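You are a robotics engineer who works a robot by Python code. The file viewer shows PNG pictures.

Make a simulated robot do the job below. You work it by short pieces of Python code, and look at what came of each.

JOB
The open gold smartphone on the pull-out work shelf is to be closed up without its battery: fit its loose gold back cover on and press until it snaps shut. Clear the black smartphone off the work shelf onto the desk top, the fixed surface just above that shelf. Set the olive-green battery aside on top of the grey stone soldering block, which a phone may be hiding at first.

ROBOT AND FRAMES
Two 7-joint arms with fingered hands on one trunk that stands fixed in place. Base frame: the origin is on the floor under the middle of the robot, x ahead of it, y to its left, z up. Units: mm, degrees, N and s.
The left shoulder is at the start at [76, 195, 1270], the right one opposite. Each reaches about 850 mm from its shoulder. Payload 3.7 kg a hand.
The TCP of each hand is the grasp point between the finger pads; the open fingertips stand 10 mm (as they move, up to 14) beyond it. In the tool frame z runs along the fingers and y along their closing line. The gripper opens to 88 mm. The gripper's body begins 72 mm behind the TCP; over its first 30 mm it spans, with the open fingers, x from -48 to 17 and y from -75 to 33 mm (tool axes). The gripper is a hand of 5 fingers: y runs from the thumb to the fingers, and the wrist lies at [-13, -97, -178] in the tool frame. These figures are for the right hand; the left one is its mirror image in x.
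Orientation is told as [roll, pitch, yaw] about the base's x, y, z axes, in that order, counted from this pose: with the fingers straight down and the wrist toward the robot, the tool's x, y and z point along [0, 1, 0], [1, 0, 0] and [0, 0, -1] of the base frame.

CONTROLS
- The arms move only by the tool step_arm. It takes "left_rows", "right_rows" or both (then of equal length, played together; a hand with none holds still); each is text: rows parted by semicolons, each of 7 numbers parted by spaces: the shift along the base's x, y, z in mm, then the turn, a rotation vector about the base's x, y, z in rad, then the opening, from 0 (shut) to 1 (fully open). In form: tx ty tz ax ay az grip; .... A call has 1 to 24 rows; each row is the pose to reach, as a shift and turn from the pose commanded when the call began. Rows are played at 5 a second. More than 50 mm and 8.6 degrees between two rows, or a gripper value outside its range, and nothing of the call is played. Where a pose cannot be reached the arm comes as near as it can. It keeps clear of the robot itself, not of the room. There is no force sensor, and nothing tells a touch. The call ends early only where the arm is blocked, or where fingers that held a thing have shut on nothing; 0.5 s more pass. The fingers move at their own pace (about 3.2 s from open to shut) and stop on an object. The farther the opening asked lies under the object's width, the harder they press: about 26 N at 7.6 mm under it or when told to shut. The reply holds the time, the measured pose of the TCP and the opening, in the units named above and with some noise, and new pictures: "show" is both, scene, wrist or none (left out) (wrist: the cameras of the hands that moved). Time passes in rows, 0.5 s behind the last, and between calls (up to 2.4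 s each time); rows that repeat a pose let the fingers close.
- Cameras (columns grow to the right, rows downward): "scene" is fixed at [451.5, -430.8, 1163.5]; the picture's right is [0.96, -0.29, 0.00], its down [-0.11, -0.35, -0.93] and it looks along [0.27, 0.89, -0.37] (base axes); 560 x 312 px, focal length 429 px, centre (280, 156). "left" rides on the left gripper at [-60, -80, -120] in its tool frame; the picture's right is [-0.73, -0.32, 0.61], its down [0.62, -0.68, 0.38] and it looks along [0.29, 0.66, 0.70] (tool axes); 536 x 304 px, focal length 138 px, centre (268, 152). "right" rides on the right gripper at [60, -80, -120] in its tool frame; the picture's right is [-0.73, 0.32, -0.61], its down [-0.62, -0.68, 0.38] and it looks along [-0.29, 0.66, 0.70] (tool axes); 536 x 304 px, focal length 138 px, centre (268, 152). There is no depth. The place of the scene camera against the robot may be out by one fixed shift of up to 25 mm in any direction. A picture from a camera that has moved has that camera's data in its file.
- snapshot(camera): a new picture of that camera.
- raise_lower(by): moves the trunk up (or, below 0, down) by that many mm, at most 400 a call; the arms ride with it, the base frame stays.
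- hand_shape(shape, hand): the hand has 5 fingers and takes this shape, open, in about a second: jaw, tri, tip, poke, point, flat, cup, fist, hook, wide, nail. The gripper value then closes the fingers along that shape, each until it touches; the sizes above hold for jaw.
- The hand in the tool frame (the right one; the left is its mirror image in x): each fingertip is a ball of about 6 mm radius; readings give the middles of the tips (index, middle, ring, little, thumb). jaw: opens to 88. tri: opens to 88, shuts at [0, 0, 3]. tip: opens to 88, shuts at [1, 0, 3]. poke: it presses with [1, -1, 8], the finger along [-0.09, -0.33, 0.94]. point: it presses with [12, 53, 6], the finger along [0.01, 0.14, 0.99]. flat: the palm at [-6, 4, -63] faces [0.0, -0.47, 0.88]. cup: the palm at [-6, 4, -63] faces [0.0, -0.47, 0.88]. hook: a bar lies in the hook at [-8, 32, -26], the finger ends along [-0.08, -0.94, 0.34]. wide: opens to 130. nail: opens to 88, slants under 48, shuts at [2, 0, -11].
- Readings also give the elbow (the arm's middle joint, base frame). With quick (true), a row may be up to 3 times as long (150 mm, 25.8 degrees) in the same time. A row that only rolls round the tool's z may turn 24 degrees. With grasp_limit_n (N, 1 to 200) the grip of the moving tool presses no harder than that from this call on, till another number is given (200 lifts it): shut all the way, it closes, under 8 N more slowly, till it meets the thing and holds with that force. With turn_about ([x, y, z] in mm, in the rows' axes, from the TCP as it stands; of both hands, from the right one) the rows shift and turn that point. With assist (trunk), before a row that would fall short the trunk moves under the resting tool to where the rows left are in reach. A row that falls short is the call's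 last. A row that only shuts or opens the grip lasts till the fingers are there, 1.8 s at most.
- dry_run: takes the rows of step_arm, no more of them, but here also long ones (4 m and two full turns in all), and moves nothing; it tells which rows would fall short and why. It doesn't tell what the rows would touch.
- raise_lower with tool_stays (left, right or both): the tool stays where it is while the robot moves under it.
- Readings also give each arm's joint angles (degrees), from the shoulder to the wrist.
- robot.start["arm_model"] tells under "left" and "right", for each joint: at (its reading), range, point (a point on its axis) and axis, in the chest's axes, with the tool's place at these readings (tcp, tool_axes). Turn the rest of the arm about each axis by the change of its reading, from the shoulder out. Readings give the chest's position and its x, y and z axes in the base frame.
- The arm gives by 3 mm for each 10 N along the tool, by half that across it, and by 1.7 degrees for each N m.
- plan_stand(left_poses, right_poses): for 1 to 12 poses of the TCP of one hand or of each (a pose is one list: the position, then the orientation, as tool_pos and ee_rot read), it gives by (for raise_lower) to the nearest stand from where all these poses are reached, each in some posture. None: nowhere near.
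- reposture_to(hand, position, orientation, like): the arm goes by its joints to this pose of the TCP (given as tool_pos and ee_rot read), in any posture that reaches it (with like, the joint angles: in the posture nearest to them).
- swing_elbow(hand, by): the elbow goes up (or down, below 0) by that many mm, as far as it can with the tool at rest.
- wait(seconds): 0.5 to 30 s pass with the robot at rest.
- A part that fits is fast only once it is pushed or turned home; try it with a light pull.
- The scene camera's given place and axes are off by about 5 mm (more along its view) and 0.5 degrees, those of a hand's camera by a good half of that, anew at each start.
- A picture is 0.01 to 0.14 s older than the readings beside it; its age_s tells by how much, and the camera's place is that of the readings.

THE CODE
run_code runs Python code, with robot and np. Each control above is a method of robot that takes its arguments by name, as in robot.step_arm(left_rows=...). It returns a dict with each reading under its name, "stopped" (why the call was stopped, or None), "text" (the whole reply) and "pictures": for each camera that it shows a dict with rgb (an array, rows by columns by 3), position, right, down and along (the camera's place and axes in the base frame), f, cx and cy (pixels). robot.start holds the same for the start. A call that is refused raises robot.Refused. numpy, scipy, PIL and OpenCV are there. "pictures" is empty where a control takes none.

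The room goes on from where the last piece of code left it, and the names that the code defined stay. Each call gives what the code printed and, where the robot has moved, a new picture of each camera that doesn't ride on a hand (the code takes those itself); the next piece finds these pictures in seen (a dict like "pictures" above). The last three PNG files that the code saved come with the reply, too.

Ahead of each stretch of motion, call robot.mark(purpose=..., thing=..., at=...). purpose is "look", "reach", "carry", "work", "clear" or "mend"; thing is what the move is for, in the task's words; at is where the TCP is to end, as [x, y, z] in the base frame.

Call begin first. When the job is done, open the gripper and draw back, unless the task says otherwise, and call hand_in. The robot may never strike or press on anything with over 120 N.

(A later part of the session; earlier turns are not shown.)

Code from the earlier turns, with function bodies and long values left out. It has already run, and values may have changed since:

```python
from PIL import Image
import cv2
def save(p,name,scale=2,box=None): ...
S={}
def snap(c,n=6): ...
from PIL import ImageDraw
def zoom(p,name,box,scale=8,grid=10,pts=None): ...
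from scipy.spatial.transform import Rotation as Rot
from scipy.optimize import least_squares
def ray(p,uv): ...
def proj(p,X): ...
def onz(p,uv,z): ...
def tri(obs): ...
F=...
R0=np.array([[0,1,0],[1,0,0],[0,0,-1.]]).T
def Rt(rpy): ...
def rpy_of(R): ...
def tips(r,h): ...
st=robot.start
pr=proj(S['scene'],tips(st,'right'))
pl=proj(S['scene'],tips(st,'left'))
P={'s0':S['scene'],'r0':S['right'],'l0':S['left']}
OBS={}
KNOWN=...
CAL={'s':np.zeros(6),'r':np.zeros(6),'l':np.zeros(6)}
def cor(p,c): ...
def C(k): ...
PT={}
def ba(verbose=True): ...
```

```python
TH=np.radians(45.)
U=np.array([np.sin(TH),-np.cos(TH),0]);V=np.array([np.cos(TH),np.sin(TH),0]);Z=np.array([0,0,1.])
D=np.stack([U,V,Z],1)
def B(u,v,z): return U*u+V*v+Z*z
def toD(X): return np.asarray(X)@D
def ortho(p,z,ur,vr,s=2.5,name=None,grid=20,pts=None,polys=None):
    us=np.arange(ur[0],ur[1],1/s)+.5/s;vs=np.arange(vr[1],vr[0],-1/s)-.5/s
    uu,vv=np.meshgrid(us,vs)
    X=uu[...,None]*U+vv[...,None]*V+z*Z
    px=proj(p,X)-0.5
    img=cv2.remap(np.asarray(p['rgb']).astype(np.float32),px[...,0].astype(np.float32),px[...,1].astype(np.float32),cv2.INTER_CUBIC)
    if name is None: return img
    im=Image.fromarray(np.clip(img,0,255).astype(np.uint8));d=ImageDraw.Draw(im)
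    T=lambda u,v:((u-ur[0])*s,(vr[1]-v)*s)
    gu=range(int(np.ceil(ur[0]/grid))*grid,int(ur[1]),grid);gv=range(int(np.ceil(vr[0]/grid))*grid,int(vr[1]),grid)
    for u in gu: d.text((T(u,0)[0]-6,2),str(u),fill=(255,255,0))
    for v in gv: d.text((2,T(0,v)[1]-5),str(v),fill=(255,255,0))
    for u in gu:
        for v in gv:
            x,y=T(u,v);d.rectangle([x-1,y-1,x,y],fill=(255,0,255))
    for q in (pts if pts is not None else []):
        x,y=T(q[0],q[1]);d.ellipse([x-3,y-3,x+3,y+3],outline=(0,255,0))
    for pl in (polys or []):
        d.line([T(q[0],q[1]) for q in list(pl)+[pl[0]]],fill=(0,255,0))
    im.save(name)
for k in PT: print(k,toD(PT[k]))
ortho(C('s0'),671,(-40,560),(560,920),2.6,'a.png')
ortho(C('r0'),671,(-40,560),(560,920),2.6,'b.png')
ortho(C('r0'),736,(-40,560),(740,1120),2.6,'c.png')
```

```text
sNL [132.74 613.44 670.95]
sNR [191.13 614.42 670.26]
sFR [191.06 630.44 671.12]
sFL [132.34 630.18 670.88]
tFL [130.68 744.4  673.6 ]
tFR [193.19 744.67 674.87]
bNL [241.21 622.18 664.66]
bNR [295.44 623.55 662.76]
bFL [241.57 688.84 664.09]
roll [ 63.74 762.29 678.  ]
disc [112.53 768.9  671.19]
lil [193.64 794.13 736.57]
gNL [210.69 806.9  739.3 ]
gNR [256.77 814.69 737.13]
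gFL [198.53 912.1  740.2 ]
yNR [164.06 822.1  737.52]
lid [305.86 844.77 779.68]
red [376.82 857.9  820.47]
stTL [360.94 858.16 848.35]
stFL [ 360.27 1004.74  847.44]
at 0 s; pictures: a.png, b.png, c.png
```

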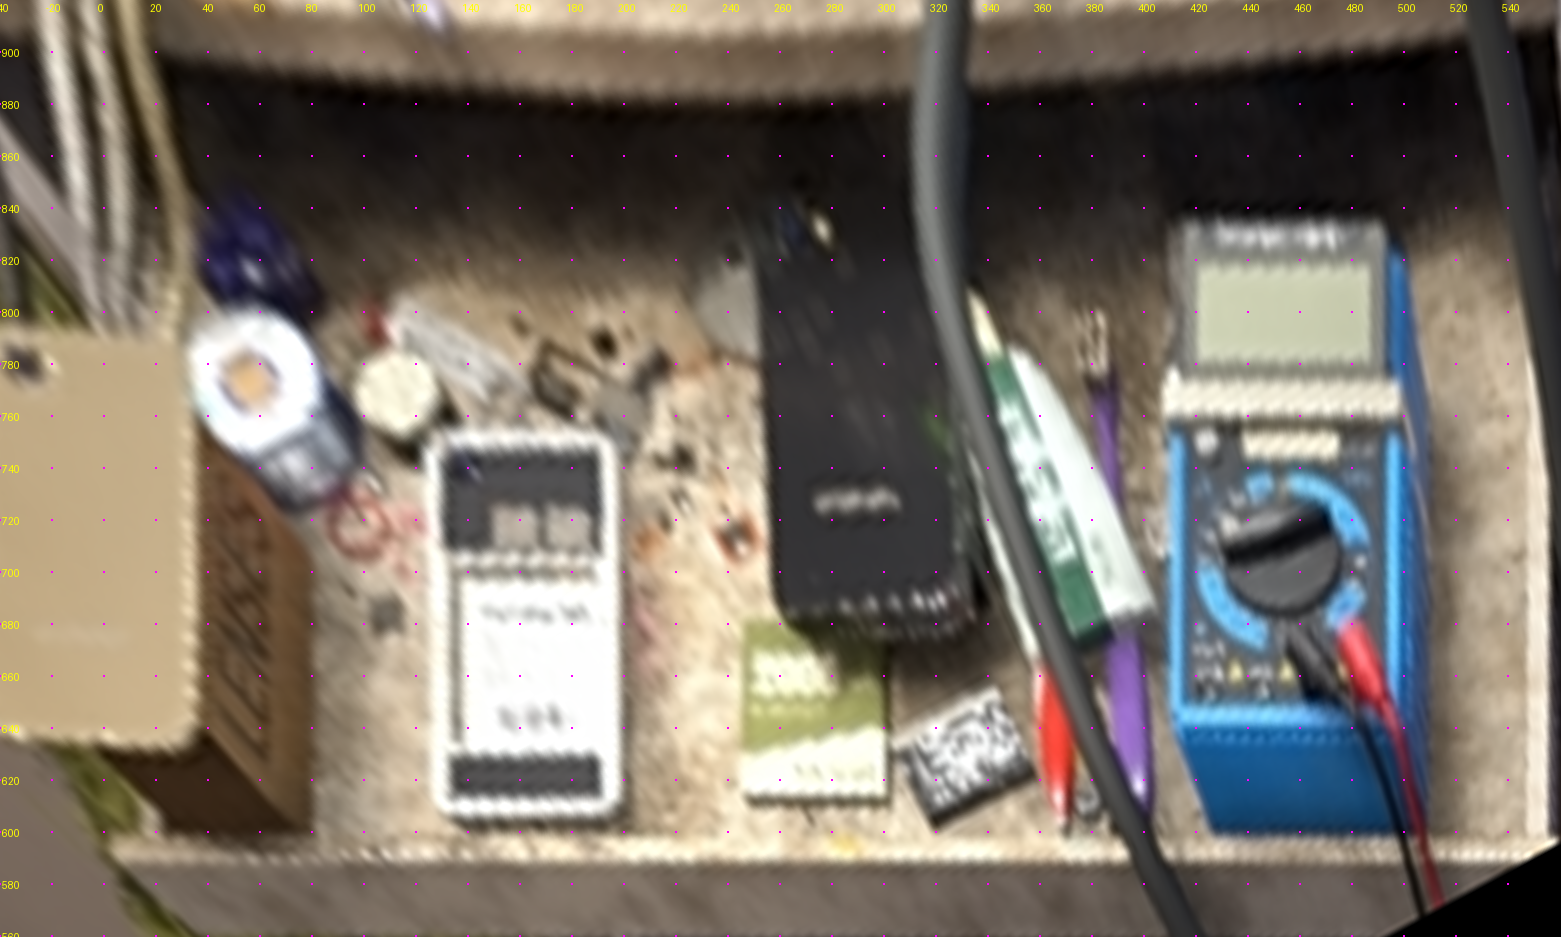

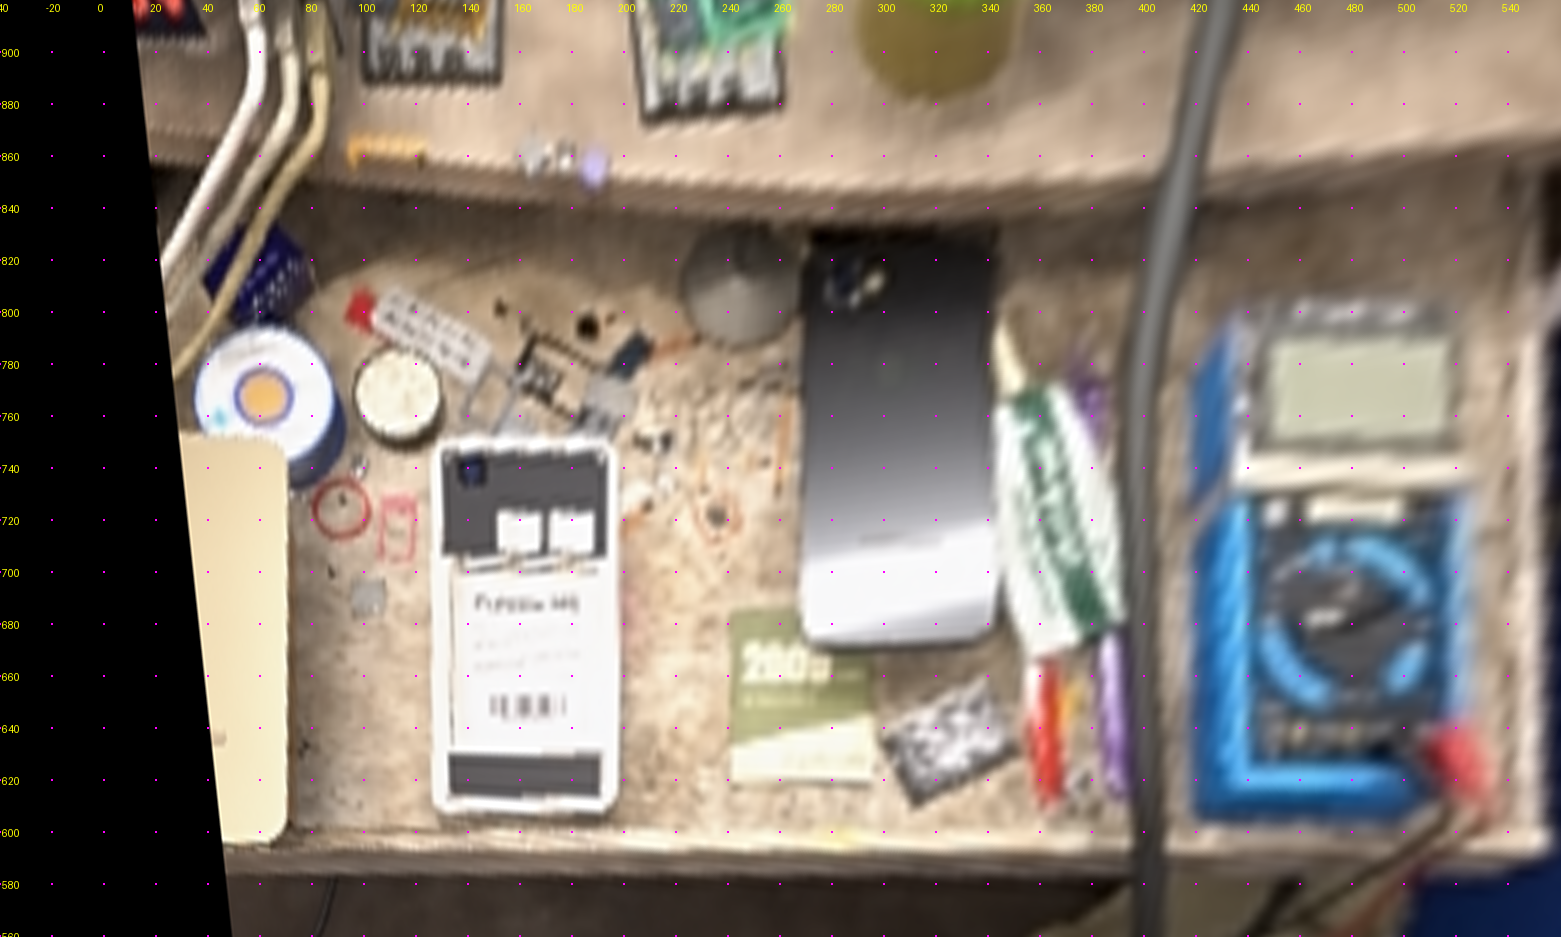

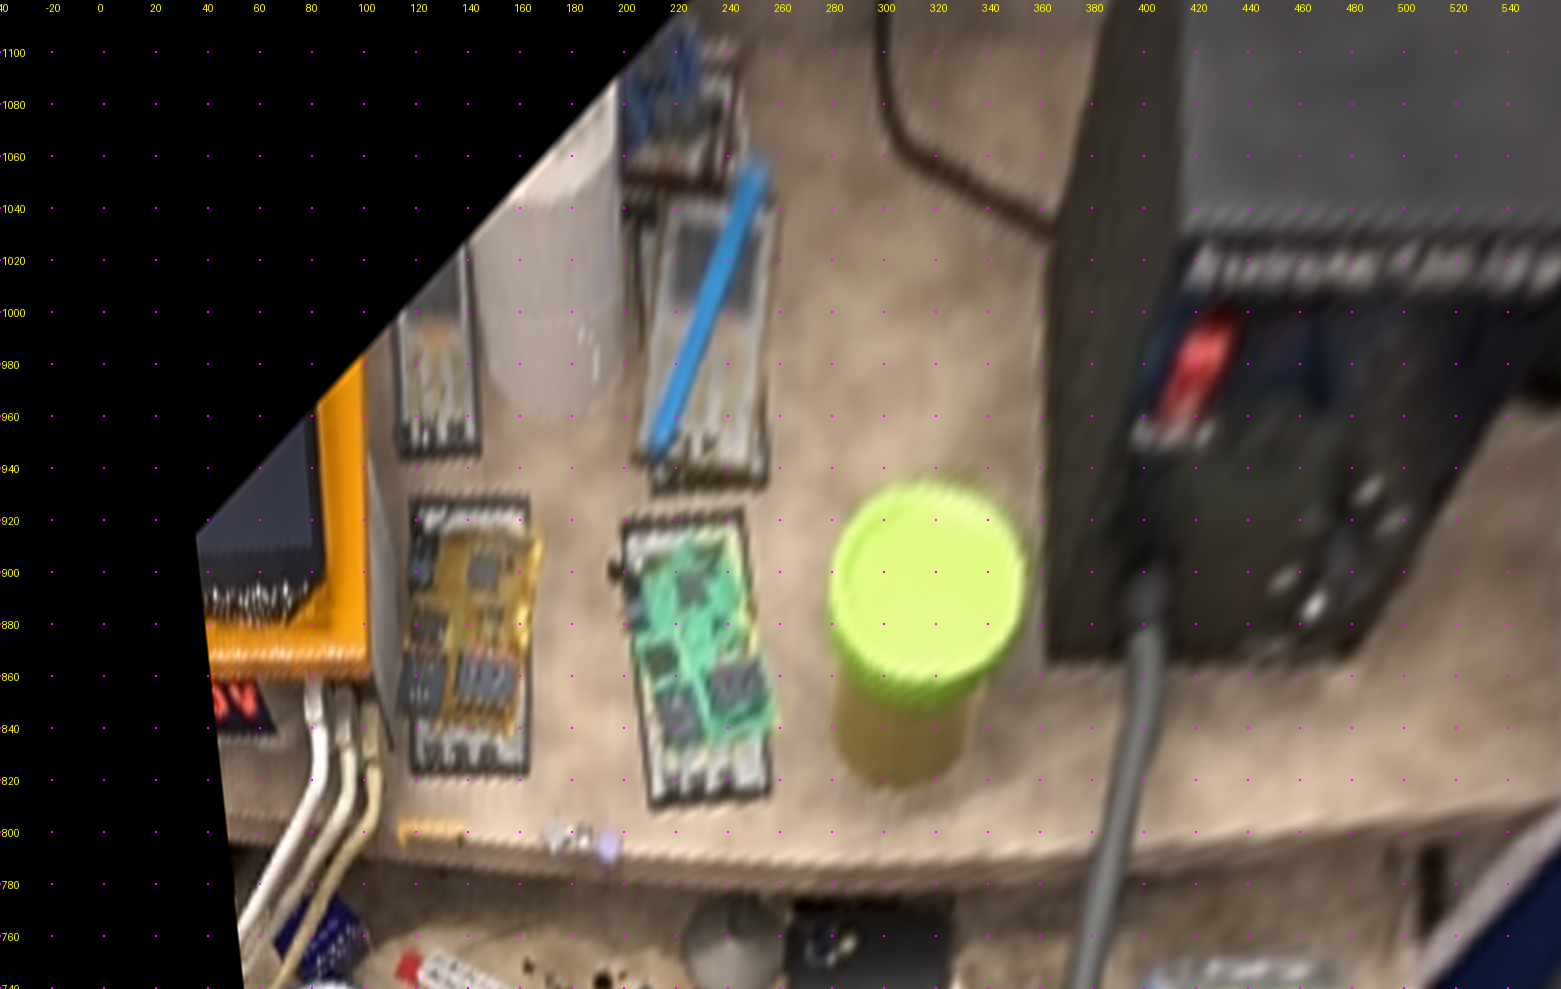

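```python
def pose(u,v,z,rpy): return [float(a) for a in list(B(u,v,z))+list(rpy)]
r=robot.plan_stand(left_poses=[pose(302,735,684,[0,0,-45])]);print(r)
for nm,uvz in [('blk',(302,735,684)),('strip',(305,950,745)),('front',(185,865,745)),('bat',(268,655,662)),('cover',(50,665,700)),('phone',(162,680,672))]:
    for h in ['left','right']:
        out=[]
        for yaw in [-45,0,45,90,135]:
            r=robot.plan_stand(**{h+'_poses':[pose(*uvz,[0,0,yaw])]})
            out.append((yaw,r.get('by')))
        print(nm,h,out)
```

```text
{'stopped': None, 'text': 'by: -200.0', 'by': -200.0, 'pictures': {}}
blk left [(-45, -200.0), (0, -200.0), (45, -200.0), (90, -200.0), (135, -200.0)]
blk right [(-45, None), (0, None), (45, None), (90, None), (135, None)]
strip left [(-45, None), (0, None), (45, None), (90, None), (135, None)]
strip right [(-45, None), (0, None), (45, None), (90, None), (135, None)]
front left [(-45, -200.0), (0, -200.0), (45, -200.0), (90, -200.0), (135, None)]
front right [(-45, None), (0, None), (45, None), (90, None), (135, None)]
bat left [(-45, -200.0), (0, -200.0), (45, -200.0), (90, -200.0), (135, -200.0)]
bat right [(-45, None), (0, None), (45, -200.0), (90, -200.0), (135, None)]
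cover left [(-45, -200.0), (0, -100.0), (45, -100.0), (90, -100.0), (135, -200.0)]
cover right [(-45, None), (0, None), (45, None), (90, None), (135, None)]
phone left [(-45, -200.0), (0, -100.0), (45, -100.0), (90, -200.0), (135, -200.0)]
phone right [(-45, None), (0, None), (45, None), (90, None), (135, None)]
at 0 s; pictures: scene
```

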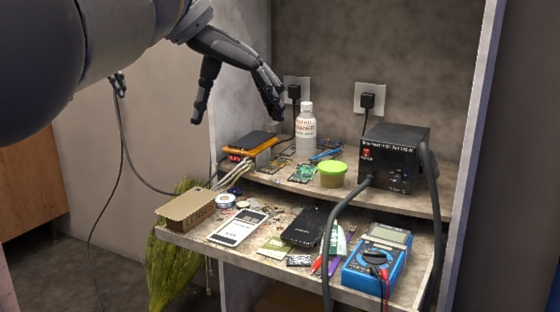

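```python
import time
def Rh(yaw=-45,tu=0,tv=0):
    # yaw about z, then lean about desk axes u and v (deg)
    return Rot.from_rotvec(np.radians(tv)*V).as_matrix()@Rot.from_rotvec(np.radians(tu)*U).as_matrix()@Rt([0,0,yaw])
t=time.time()
for v in [820,850,880,900,920,940,960]:
    out=[]
    for yaw,tu,tv in [(-45,0,0),(-45,10,0),(-45,20,0),(-45,35,0),(-30,0,0),(-45,0,-15),(135,0,0),(135,15,0),(45,0,0)]:
        r=robot.plan_stand(left_poses=[pose(298,v,745,rpy_of(Rh(yaw,tu,tv)))])
        out.append(r.get('by'))
    print(v,out,time.time()-t)
```

```text
820 [-200.0, -200.0, -200.0, -200.0, -200.0, -200.0, None, -200.0, -200.0] 0.3902263641357422
850 [-200.0, -200.0, -200.0, -200.0, -200.0, -200.0, None, None, -200.0] 0.7762665748596191
880 [None, -200.0, -200.0, -200.0, -200.0, None, None, None, -200.0] 1.1758332252502441
900 [None, None, -200.0, -200.0, None, None, None, None, -200.0] 1.6020350456237793
920 [None, None, None, -200.0, None, None, None, None, -200.0] 2.050844669342041
940 [None, None, None, -200.0, None, None, None, None, None] 2.558889389038086
960 [None, None, None, None, None, None, None, None, None] 2.9702470302581787
at 0 s; pictures: scene
```

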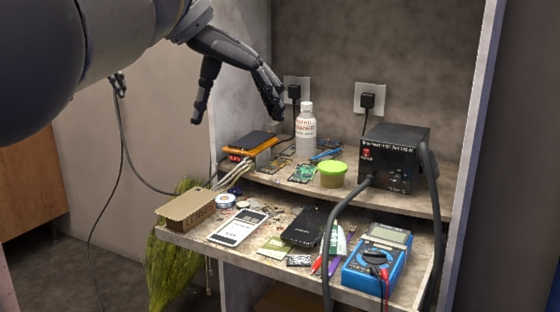

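```python
for z in [500,400,300,250,200,150]:
    print(z,robot.plan_stand(left_poses=[[400,300,z,0,0,0]]).get('by'))
def side(keys,z,ur,vr,s,name,grid=10,**kw):
    ims=[]
    for k in keys:
        ortho(C(k),z,ur,vr,s,'_t.bmp',grid=grid,**kw);ims.append(np.array(Image.open('_t.bmp')))
    Image.fromarray(np.concatenate(ims,1)).save(name)
side(['s0','r0','l0'],703,(-20,110),(560,770),4,'a.png')
side(['s0','r0','l0'],686,(230,400),(600,850),3,'b.png',grid=20)
side(['s0','r0','l0'],736,(160,400),(770,1130),2.2,'c.png',grid=20)
```

```text
500 -200.0
400 -200.0
300 -200.0
250 None
200 None
150 None
at 0 s; pictures: scene, a.png, b.png, c.png
```

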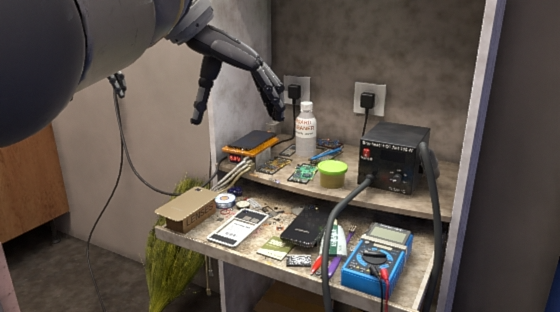

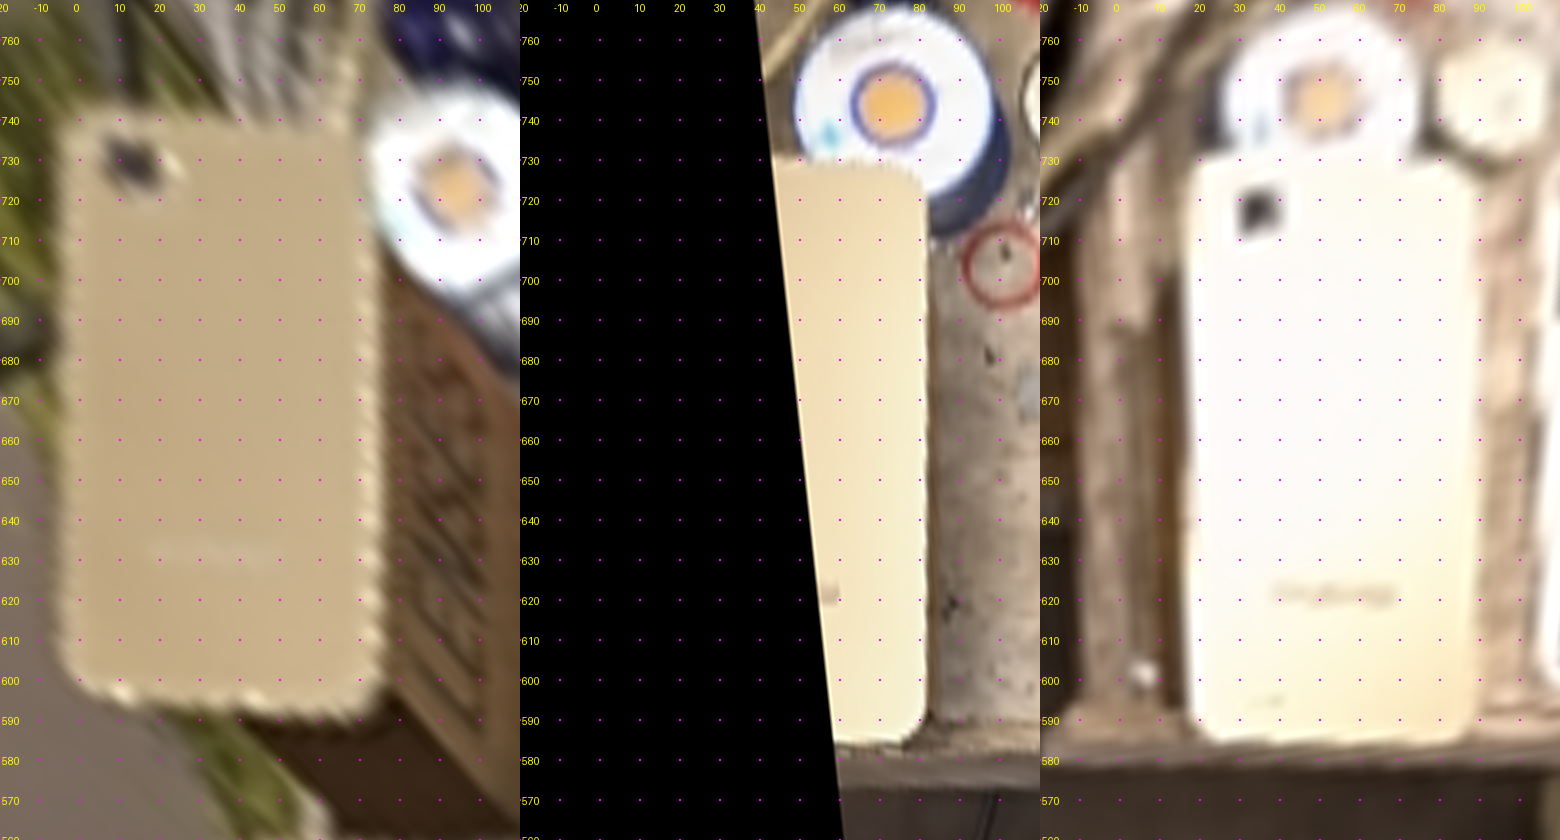

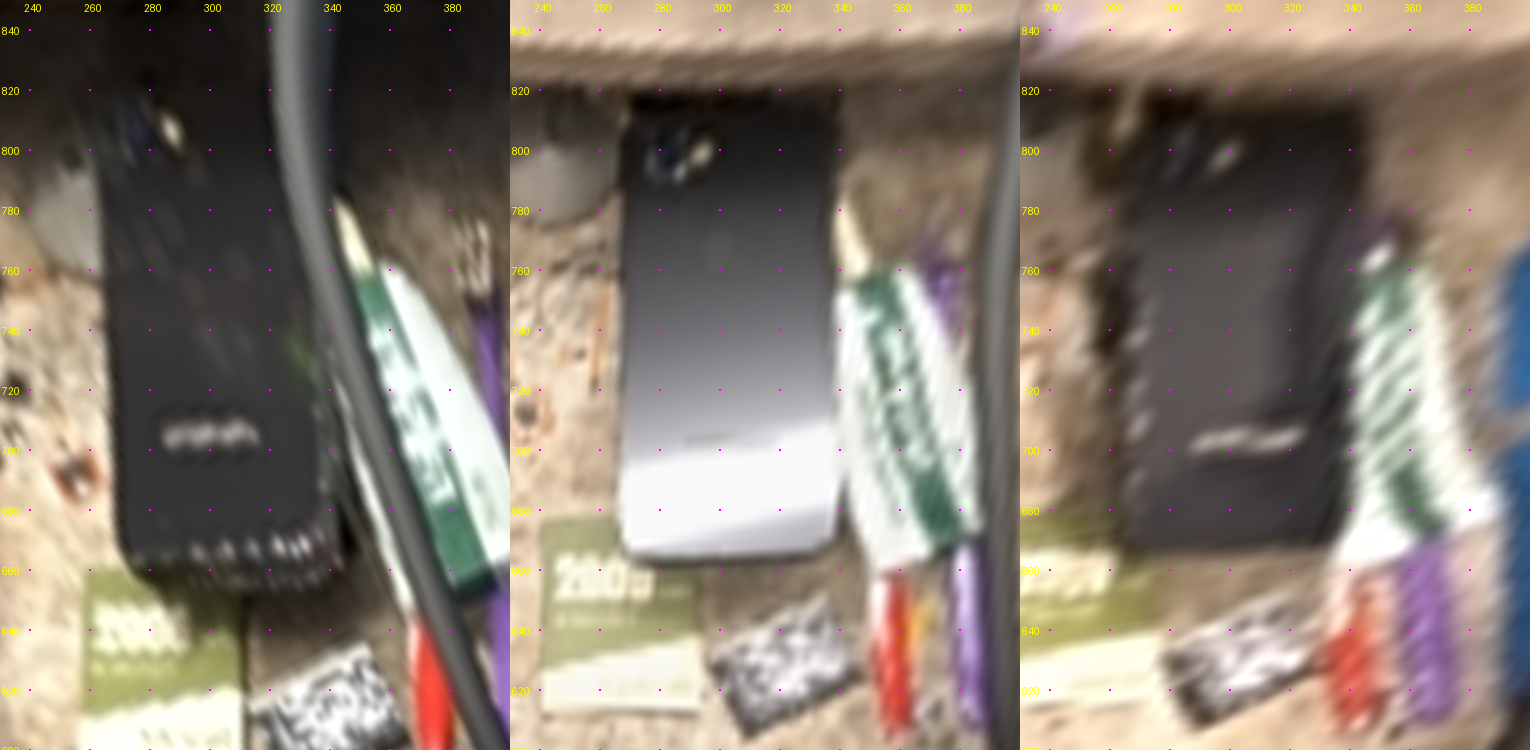

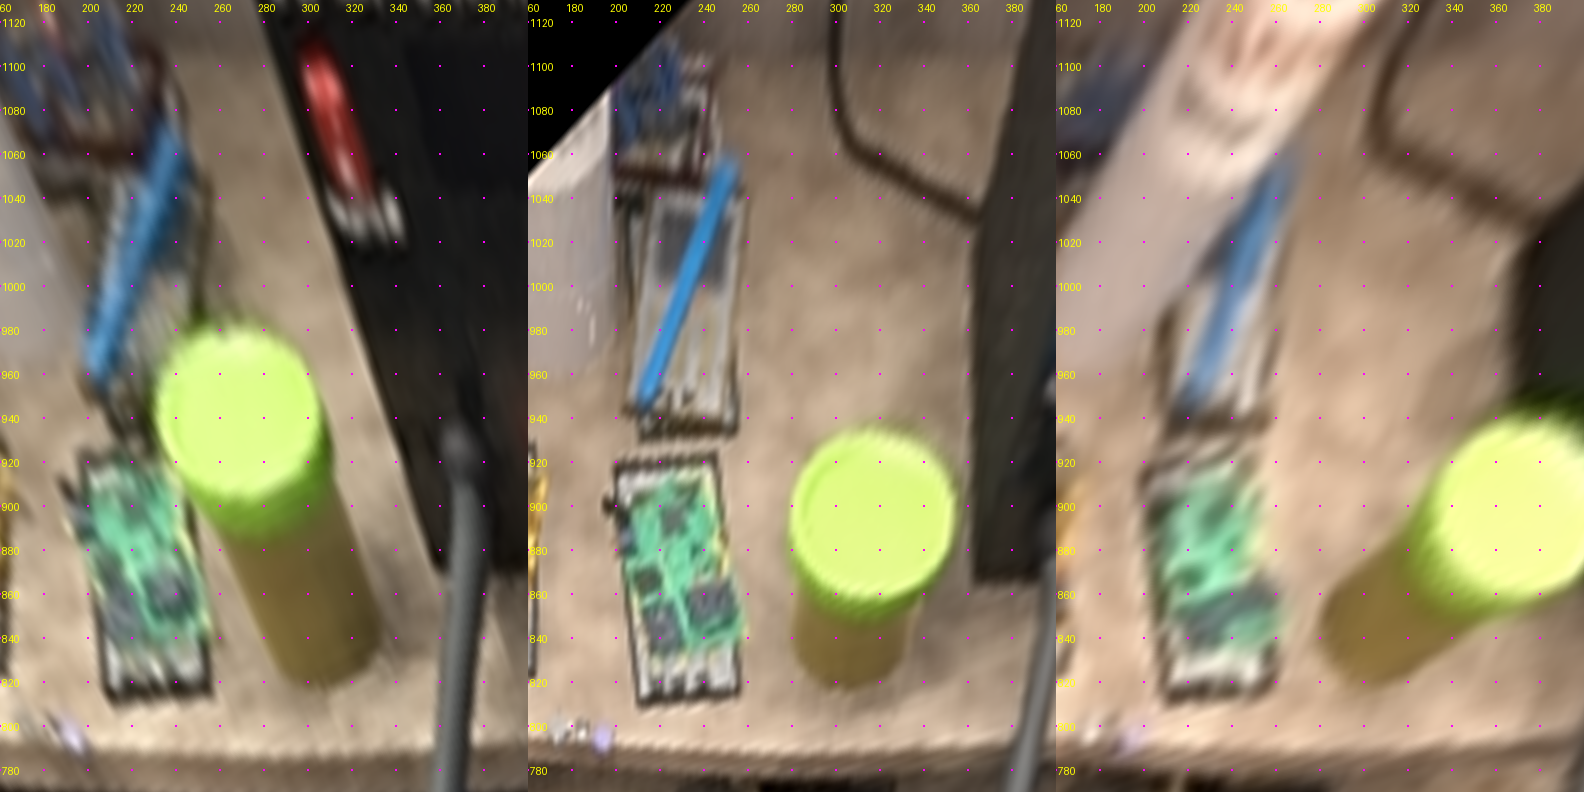

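```python
from scipy.spatial.transform import Slerp
CMD={h:[np.array(st[h+'_tool_pos'],float),Rt([0,0,0]),1.0] for h in ['left','right']}
LAST=dict(st)
def path(h,wps,step=35,astep=7,n=None,blend=0,ease=True):
    # wps: list of (pos,R or None,grip or None); returns list of poses
    ps=[CMD[h][0]];Rs=[CMD[h][1]];gs=[CMD[h][2]]
    for w in wps:
        ps.append(np.array(w[0],float));Rs.append(Rs[-1] if w[1] is None else w[1]);gs.append(gs[-1] if w[2] is None else w[2])
    L=[0]
    for i in range(1,len(ps)):
        a=np.degrees(Rot.from_matrix(Rs[i]@Rs[i-1].T).magnitude())
        L.append(L[-1]+max(np.linalg.norm(ps[i]-ps[i-1])/step,a/astep,1e-3))
    if n is None: n=max(1,int(np.ceil(L[-1]*(1.25 if ease else 1))))
    t=np.arange(1,n+1)/n
    if ease and n>2: t=0.5*t+0.5*(3*t**2-2*t**3)
    s=np.clip(t*L[-1],0,L[-1]);sl=Slerp(L,Rot.from_matrix(Rs));ps=np.array(ps)
    out=np.stack([np.interp(s,L,ps[:,k]) for k in range(3)],1)
    for _ in range(blend):
        e=np.vstack([ps[0],out]);out[:-1]=0.25*e[:-2]+0.5*e[1:-1]+0.25*e[2:]
    return [(out[i],sl(s[i]).as_matrix(),float(np.interp(s[i],L,gs))) for i in range(n)]
def rows(h,poses):
    p0,Ra,_=CMD[h]
    return '; '.join(' '.join('%.5f'%a for a in list(p-p0)+list(Rot.from_matrix(R@Ra.T).as_rotvec())+[g]) for p,R,g in poses)
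def rep(r,hs=('left',)):
    LAST.update({k:v for k,v in r.items() if k!='pictures'})
    for h in hs:
        print('t',r.get('time_s'),'stop',r['stopped'],h,'D',toD(r[h+'_tool_pos']),'cmd',toD(CMD[h][0]),'rot',r[h+'_ee_rot'],'w',r[h+'_width'],'q',r[h+'_joint angles'],'elb',toD(r[h+'_elbow']))
def play(left=None,right=None,**kw):
    a={}
    if left: a['left_rows']=rows('left',left)
    if right: a['right_rows']=rows('right',right)
    r=robot.step_arm(**a,**kw)
    hs=[]
    for h,pp in (('left',left),('right',right)):
        if pp: CMD[h]=[np.array(pp[-1][0]),pp[-1][1],pp[-1][2]];hs.append(h)
    rep(r,hs)
    if r['stopped']: print(r['text'])
    return r
def dry(left=None,right=None):
    a={}
    if left: a['left_rows']=rows('left',left)
    if right: a['right_rows']=rows('right',right)
    print(robot.dry_run(**a)['text'])
pl=path('left',[(B(48,650,947),Rh(-45),1)],n=10)
pr=path('right',[([370,-150,999],Rh(30),1)],n=10)
dry(pl,pr)
```

```text
right hand would fall short: row 9, 10 (row 9: joint 4 at its end (1 is at the shoulder); short by 23.0 mm and 2.0 degrees; the last pose is in reach with the trunk moved by 50.0 mm; with assist the robot looks for a place from which the rows are in reach)
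left fingertips at the last pose, as now bent (base frame): [[524.0, 388.0, 945.0], [534.0, 397.0, 944.0], [544.0, 407.0, 947.0], [552.0, 417.0, 963.0], [457.0, 461.0, 946.0]]
right fingertips at the last pose, as now bent (base frame): [[409.0, -122.0, 997.0], [417.0, -133.0, 996.0], [424.0, -146.0, 999.0], [429.0, -158.0, 1015.0], [326.0, -176.0, 998.0]]
at 0 s; pictures: scene
```

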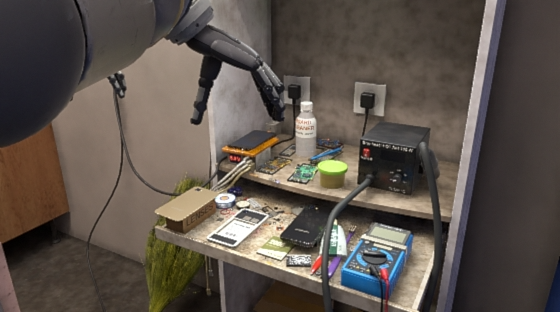

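```python
pl=path('left',[(B(48,650,947),Rh(-45),1)],n=9)
pr=path('right',[([430,-140,980],Rh(20),1)],n=9)
t=robot.dry_run(left_rows=rows('left',pl),right_rows=rows('right',pr))['text'];print(t)
if 'short' not in t:
    robot.mark(purpose='reach',thing='gold back cover',at=[float(a) for a in B(48,653,714)])
    r=play(pl,pr)
    P['l1']=snap('left')
    save(P['l1'],'a.png',3)
```

```text
every row is in reach
left fingertips at the last pose, as now bent (base frame): [[524.0, 388.0, 945.0], [534.0, 397.0, 944.0], [544.0, 407.0, 947.0], [552.0, 417.0, 963.0], [457.0, 461.0, 946.0]]
right fingertips at the last pose, as now bent (base frame): [[474.0, -119.0, 978.0], [480.0, -132.0, 977.0], [484.0, -145.0, 980.0], [487.0, -158.0, 996.0], [382.0, -158.0, 979.0]]
t 2.3 stop None left D [ 46.95 648.42 948.4 ] cmd [ 48. 650. 947.] rot [-0.1, 0.1, -44.9] w 87.8 q [20.0, 31.6, 24.7, 90.6, 57.6, -99.6, -56.7] elb [-146.51  391.74 1009.7 ]
t 2.3 stop None right D [403.48 204.07 981.1 ] cmd [403.05 205.06 980.  ] rot [0.2, -0.3, 20.3] w 87.6 q [62.3, 61.7, -79.2, 137.4, -145.5, 68.1, -119.2] elb [ 501.9  -170.98 1172.9 ]
at 2 s; pictures: scene, a.png
```

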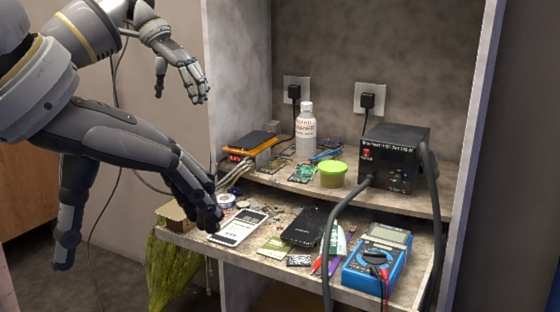

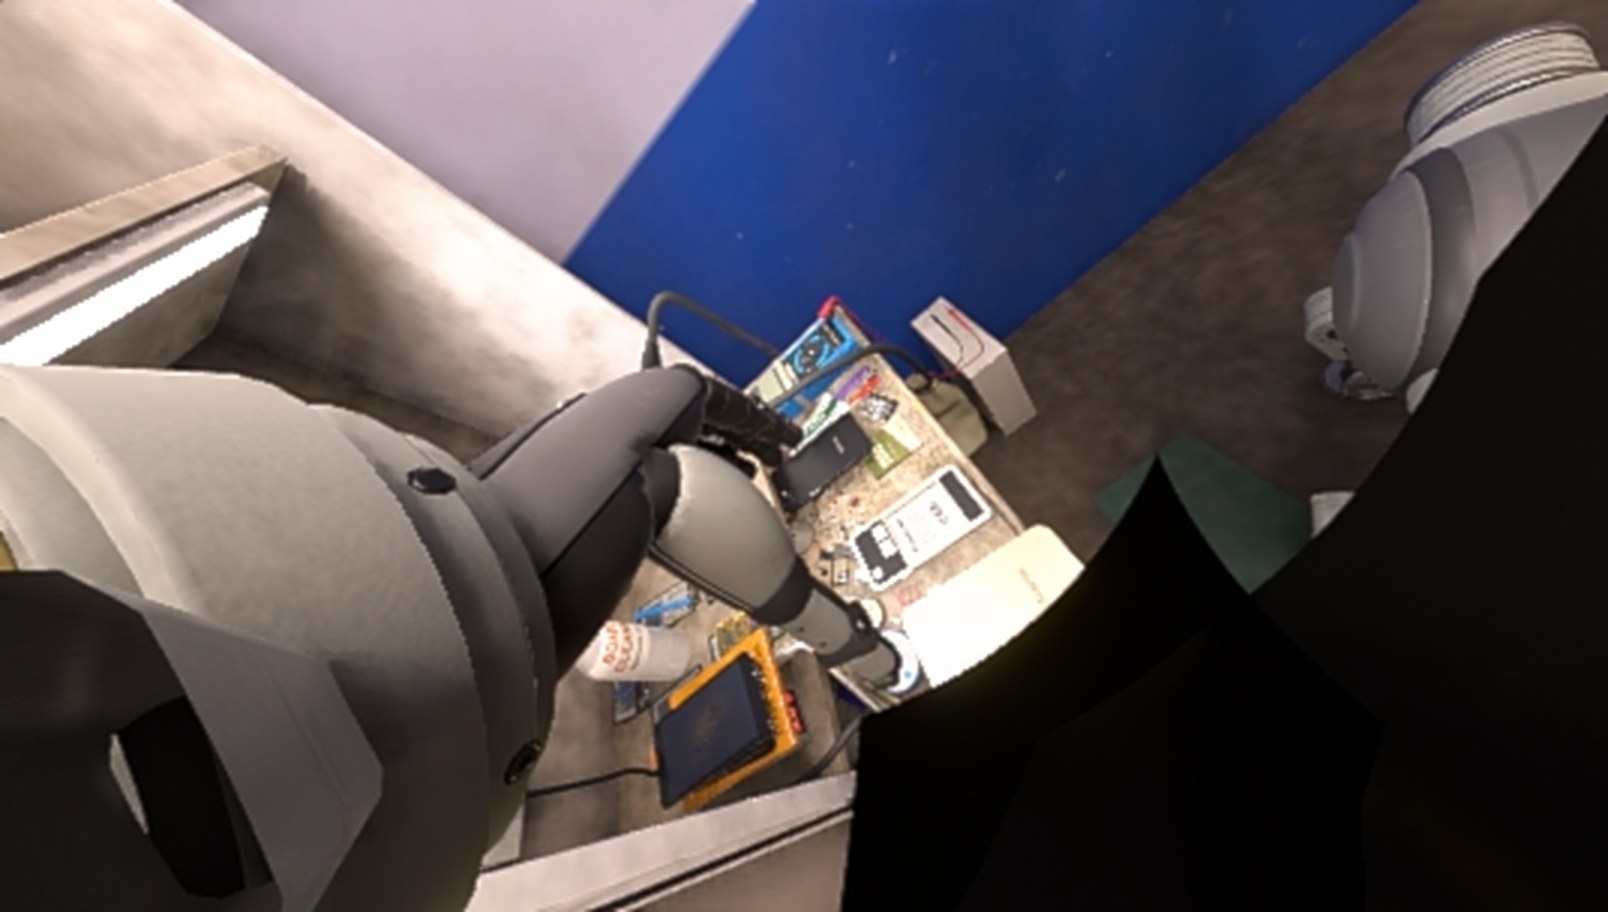

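```python
P['s1']=snap('scene');R1=dict(LAST)
r=robot.raise_lower(by=-165);print(r['text'])
rep(r,('left','right'))
P['l2']=snap('left');P['s2']=snap('scene');R2=dict(LAST)
save(P['l2'],'a.png',3)
```

```text
time_s: 4.2
left_tool_pos: [492.7, 426.4, 839.5]
left_ee_rot: [-0.9, 0.7, -44.8]
left_width: 87.7
left_shape: jaw
left_fingertips: [[-4.8, 48.9, 1.4], [8.2, 49.8, 2.6], [22.0, 50.0, -0.6], [36.5, 48.9, -15.8], [0.0, -50.1, 0.5]]
left_joint angles: [14.5, 39.7, 25.8, 100.6, 70.6, -90.6, -51.6]
left_elbow: [152.5, 417.7, 928.0]
right_tool_pos: [425.6, -139.4, 834.9]
right_ee_rot: [3.1, 8.1, 20.4]
right_width: 87.6
right_shape: jaw
right_fingertips: [[4.1, 48.9, 2.3], [-8.5, 50.3, 3.3], [-23.0, 49.5, 0.4], [-35.8, 48.1, -16.2], [0.0, -50.6, 0.8]]
right_joint angles: [57.7, 62.1, -72.5, 140.4, -148.2, 70.9, -120.3]
right_elbow: [262.2, -474.4, 1044.0]
trunk travel left (down, up): [-197.0, 218.0]
chest position: [121.9, -0.1, 1184.6]
chest axes: [[0.9524, 0.0, -0.3049], [0.0, 1.0, 0.0001], [0.3049, -0.0001, 0.9524]]
stopped: the arm was blocked; the commanded pose is now the measured one
t 4.2 stop the arm was blocked; the commanded pose is now the measured one left D [ 46.88 649.9  839.5 ] cmd [ 48. 650. 947.] rot [-0.9, 0.7, -44.8] w 87.7 q [14.5, 39.7, 25.8, 100.6, 70.6, -90.6, -51.6] elb [-187.52  403.19  928.  ]
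t 4.2 stop the arm was blocked; the commanded pose is now the measured one right D [399.52 202.37 834.9 ] cmd [403.05 205.06 980.  ] rot [3.1, 8.1, 20.4] w 87.6 q [57.7, 62.1, -72.5, 140.4, -148.2, 70.9, -120.3] elb [ 520.85 -150.05 1044.  ]
at 4 s; pictures: scene, a.png
```

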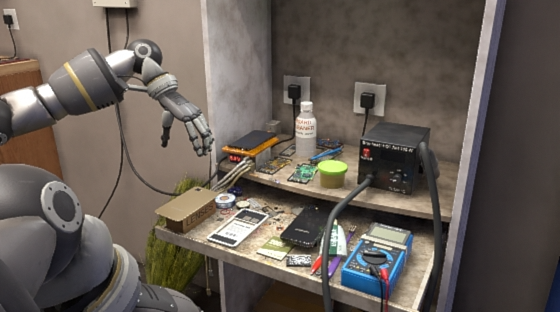

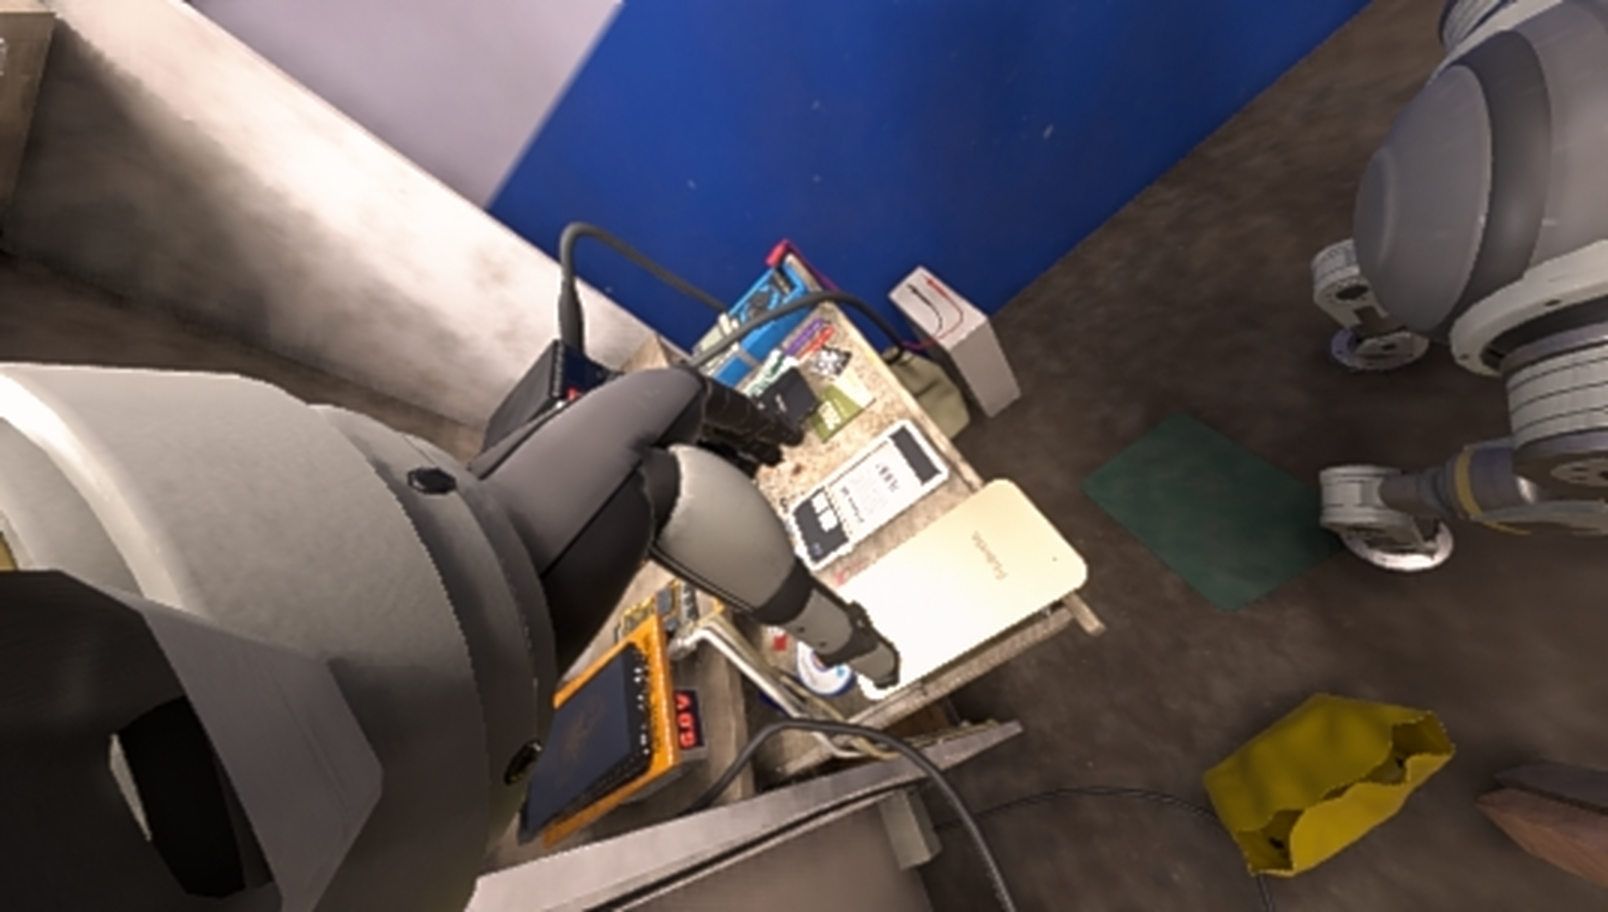

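```python
for uv in [(1005/3,310/3),(1200/3,143/3),(1365/3,3/3)]:
    print(toD(onz(C('l2'),uv,0)))
P['r2']=snap('right');save(P['r2'],'a.png',3)
save(P['s2'],'b.png',3)
print(robot.snapshot(camera='right')['text'])
```

```text
[790.41 263.05   0.  ]
[ 808.5  -279.65    0.  ]
[ 817.73 -639.73    0.  ]
taken
at 4 s; pictures: a.png, b.png
```

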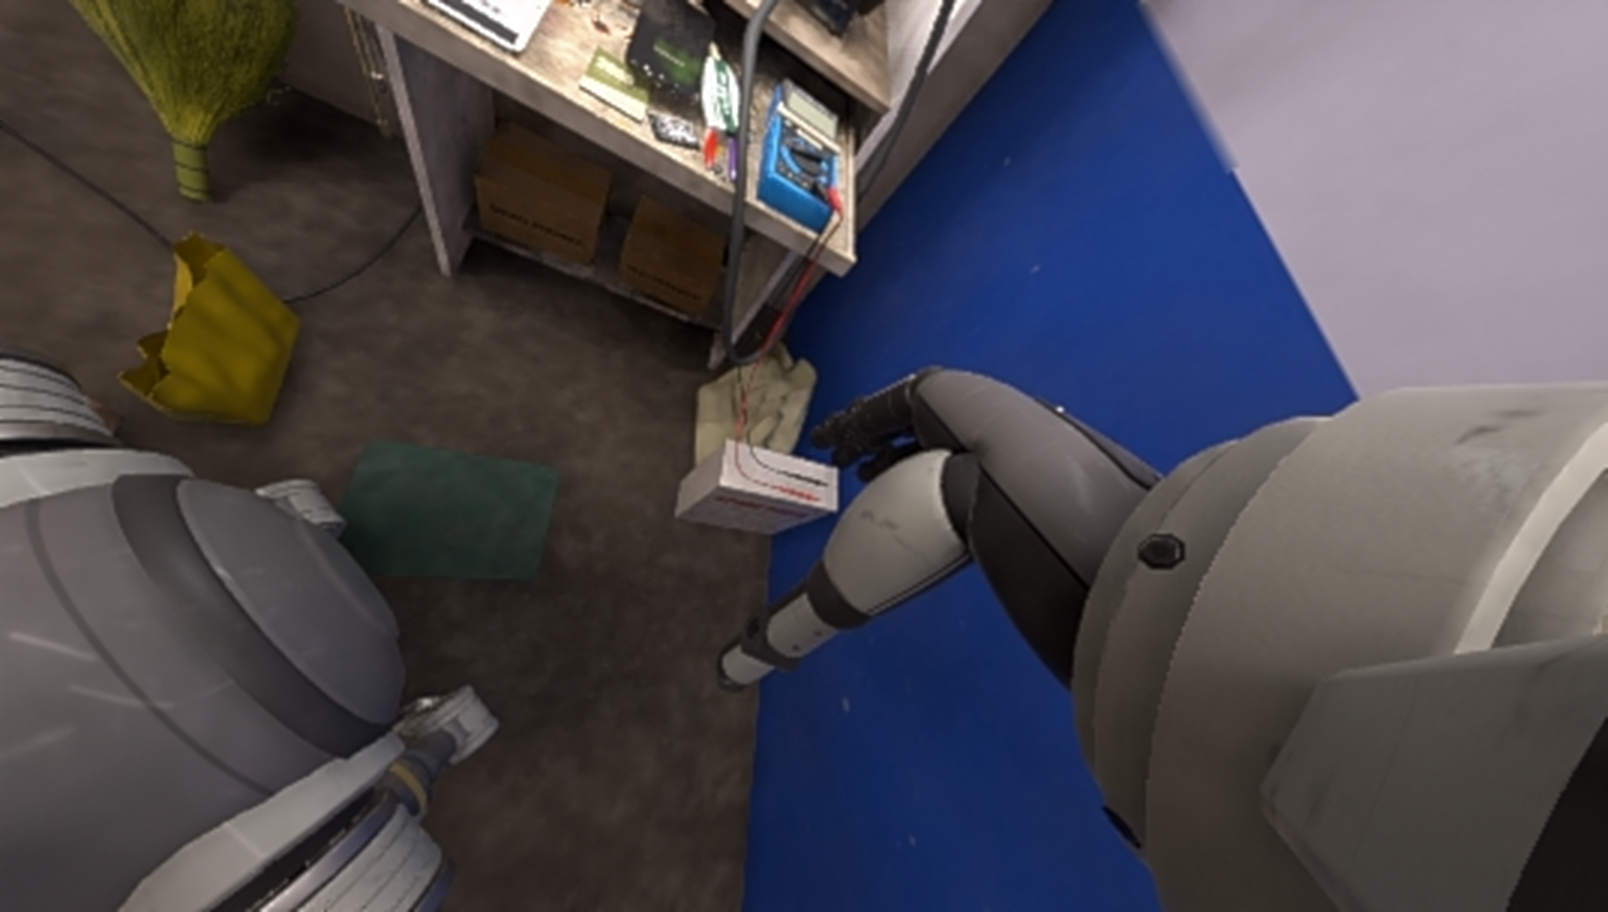

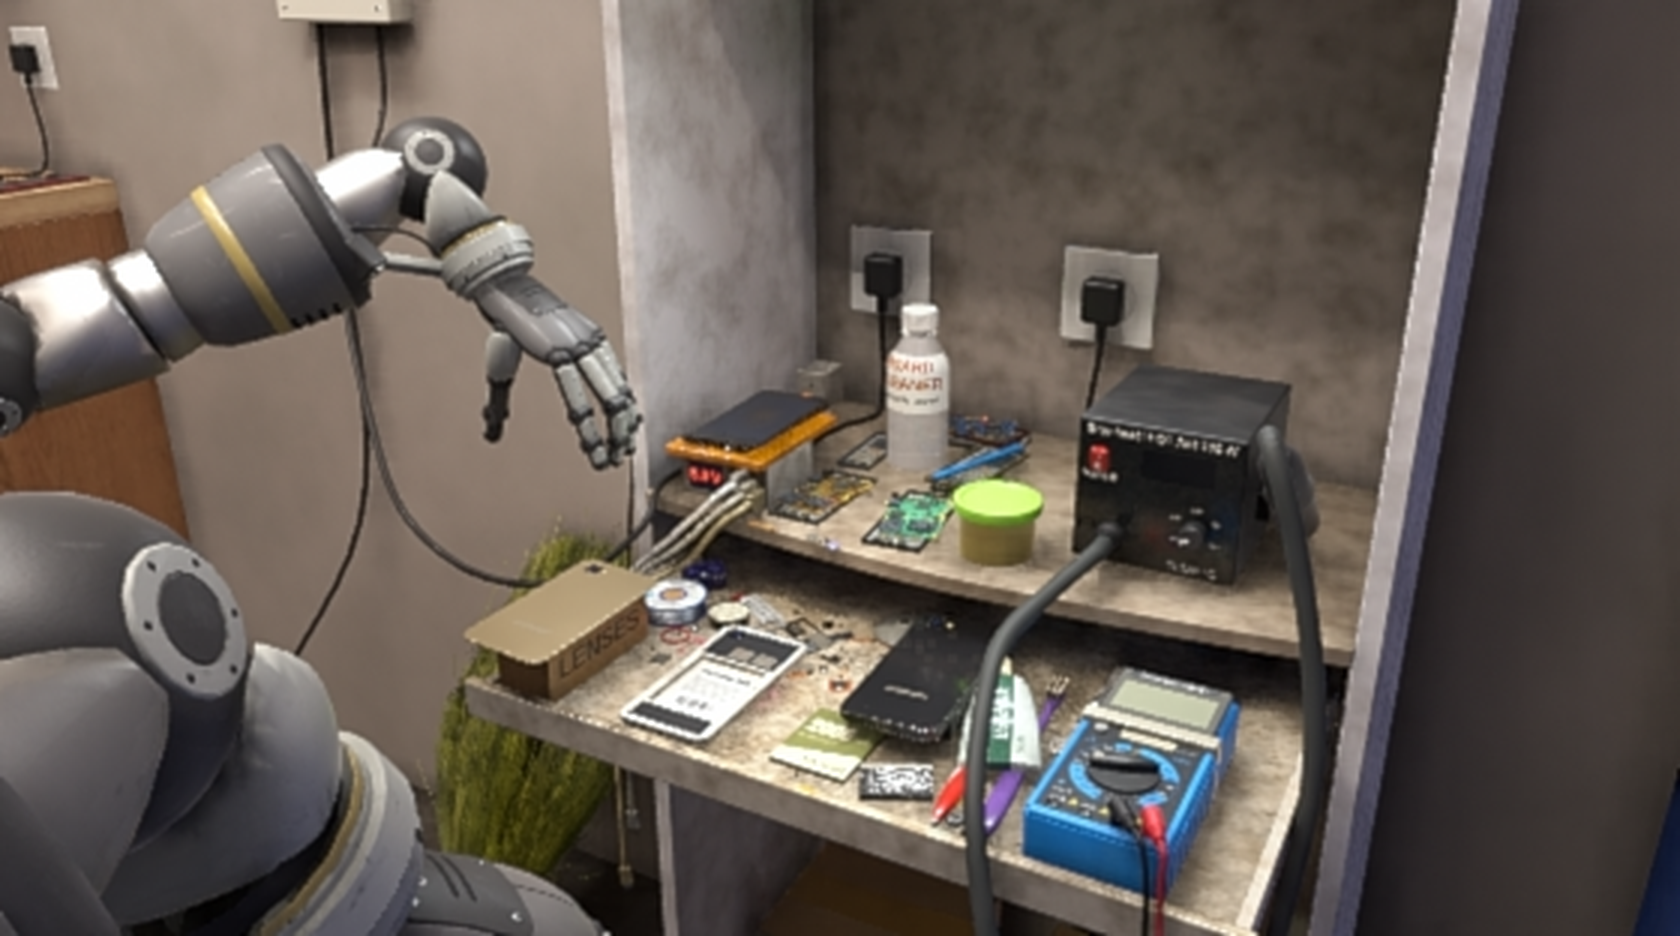

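```python
def sync(r,hs=('left','right')):
    for h in hs: CMD[h]=[np.array(r[h+'_tool_pos'],float),Rt(r[h+'_ee_rot']),CMD[h][2]]
sync(R2)
print(toD(tri([(C('r0'),(767/3,560/3)),(C('r2'),(838/3,468/3))])[0]),toD(tri([(C('r0'),(667/3,636/3)),(C('r2'),(720/3,490/3))])[0]))
zoom(P['l2'],'a.png',(250,105,370,240),8,pts=proj(C('l2'),np.array(list(PT.values()))))
zoom(P['l1'],'b.png',(250,120,370,240),8,pts=proj(C('l1'),np.array(list(PT.values()))))
zoom(P['s2'],'c.png',(145,100,235,165),12,pts=proj(C('s2'),tips(R2,'left')))
```

```text
[784.91 483.2  316.33] [550.51 395.4  276.06]
at 4 s; pictures: a.png, b.png, c.png
```

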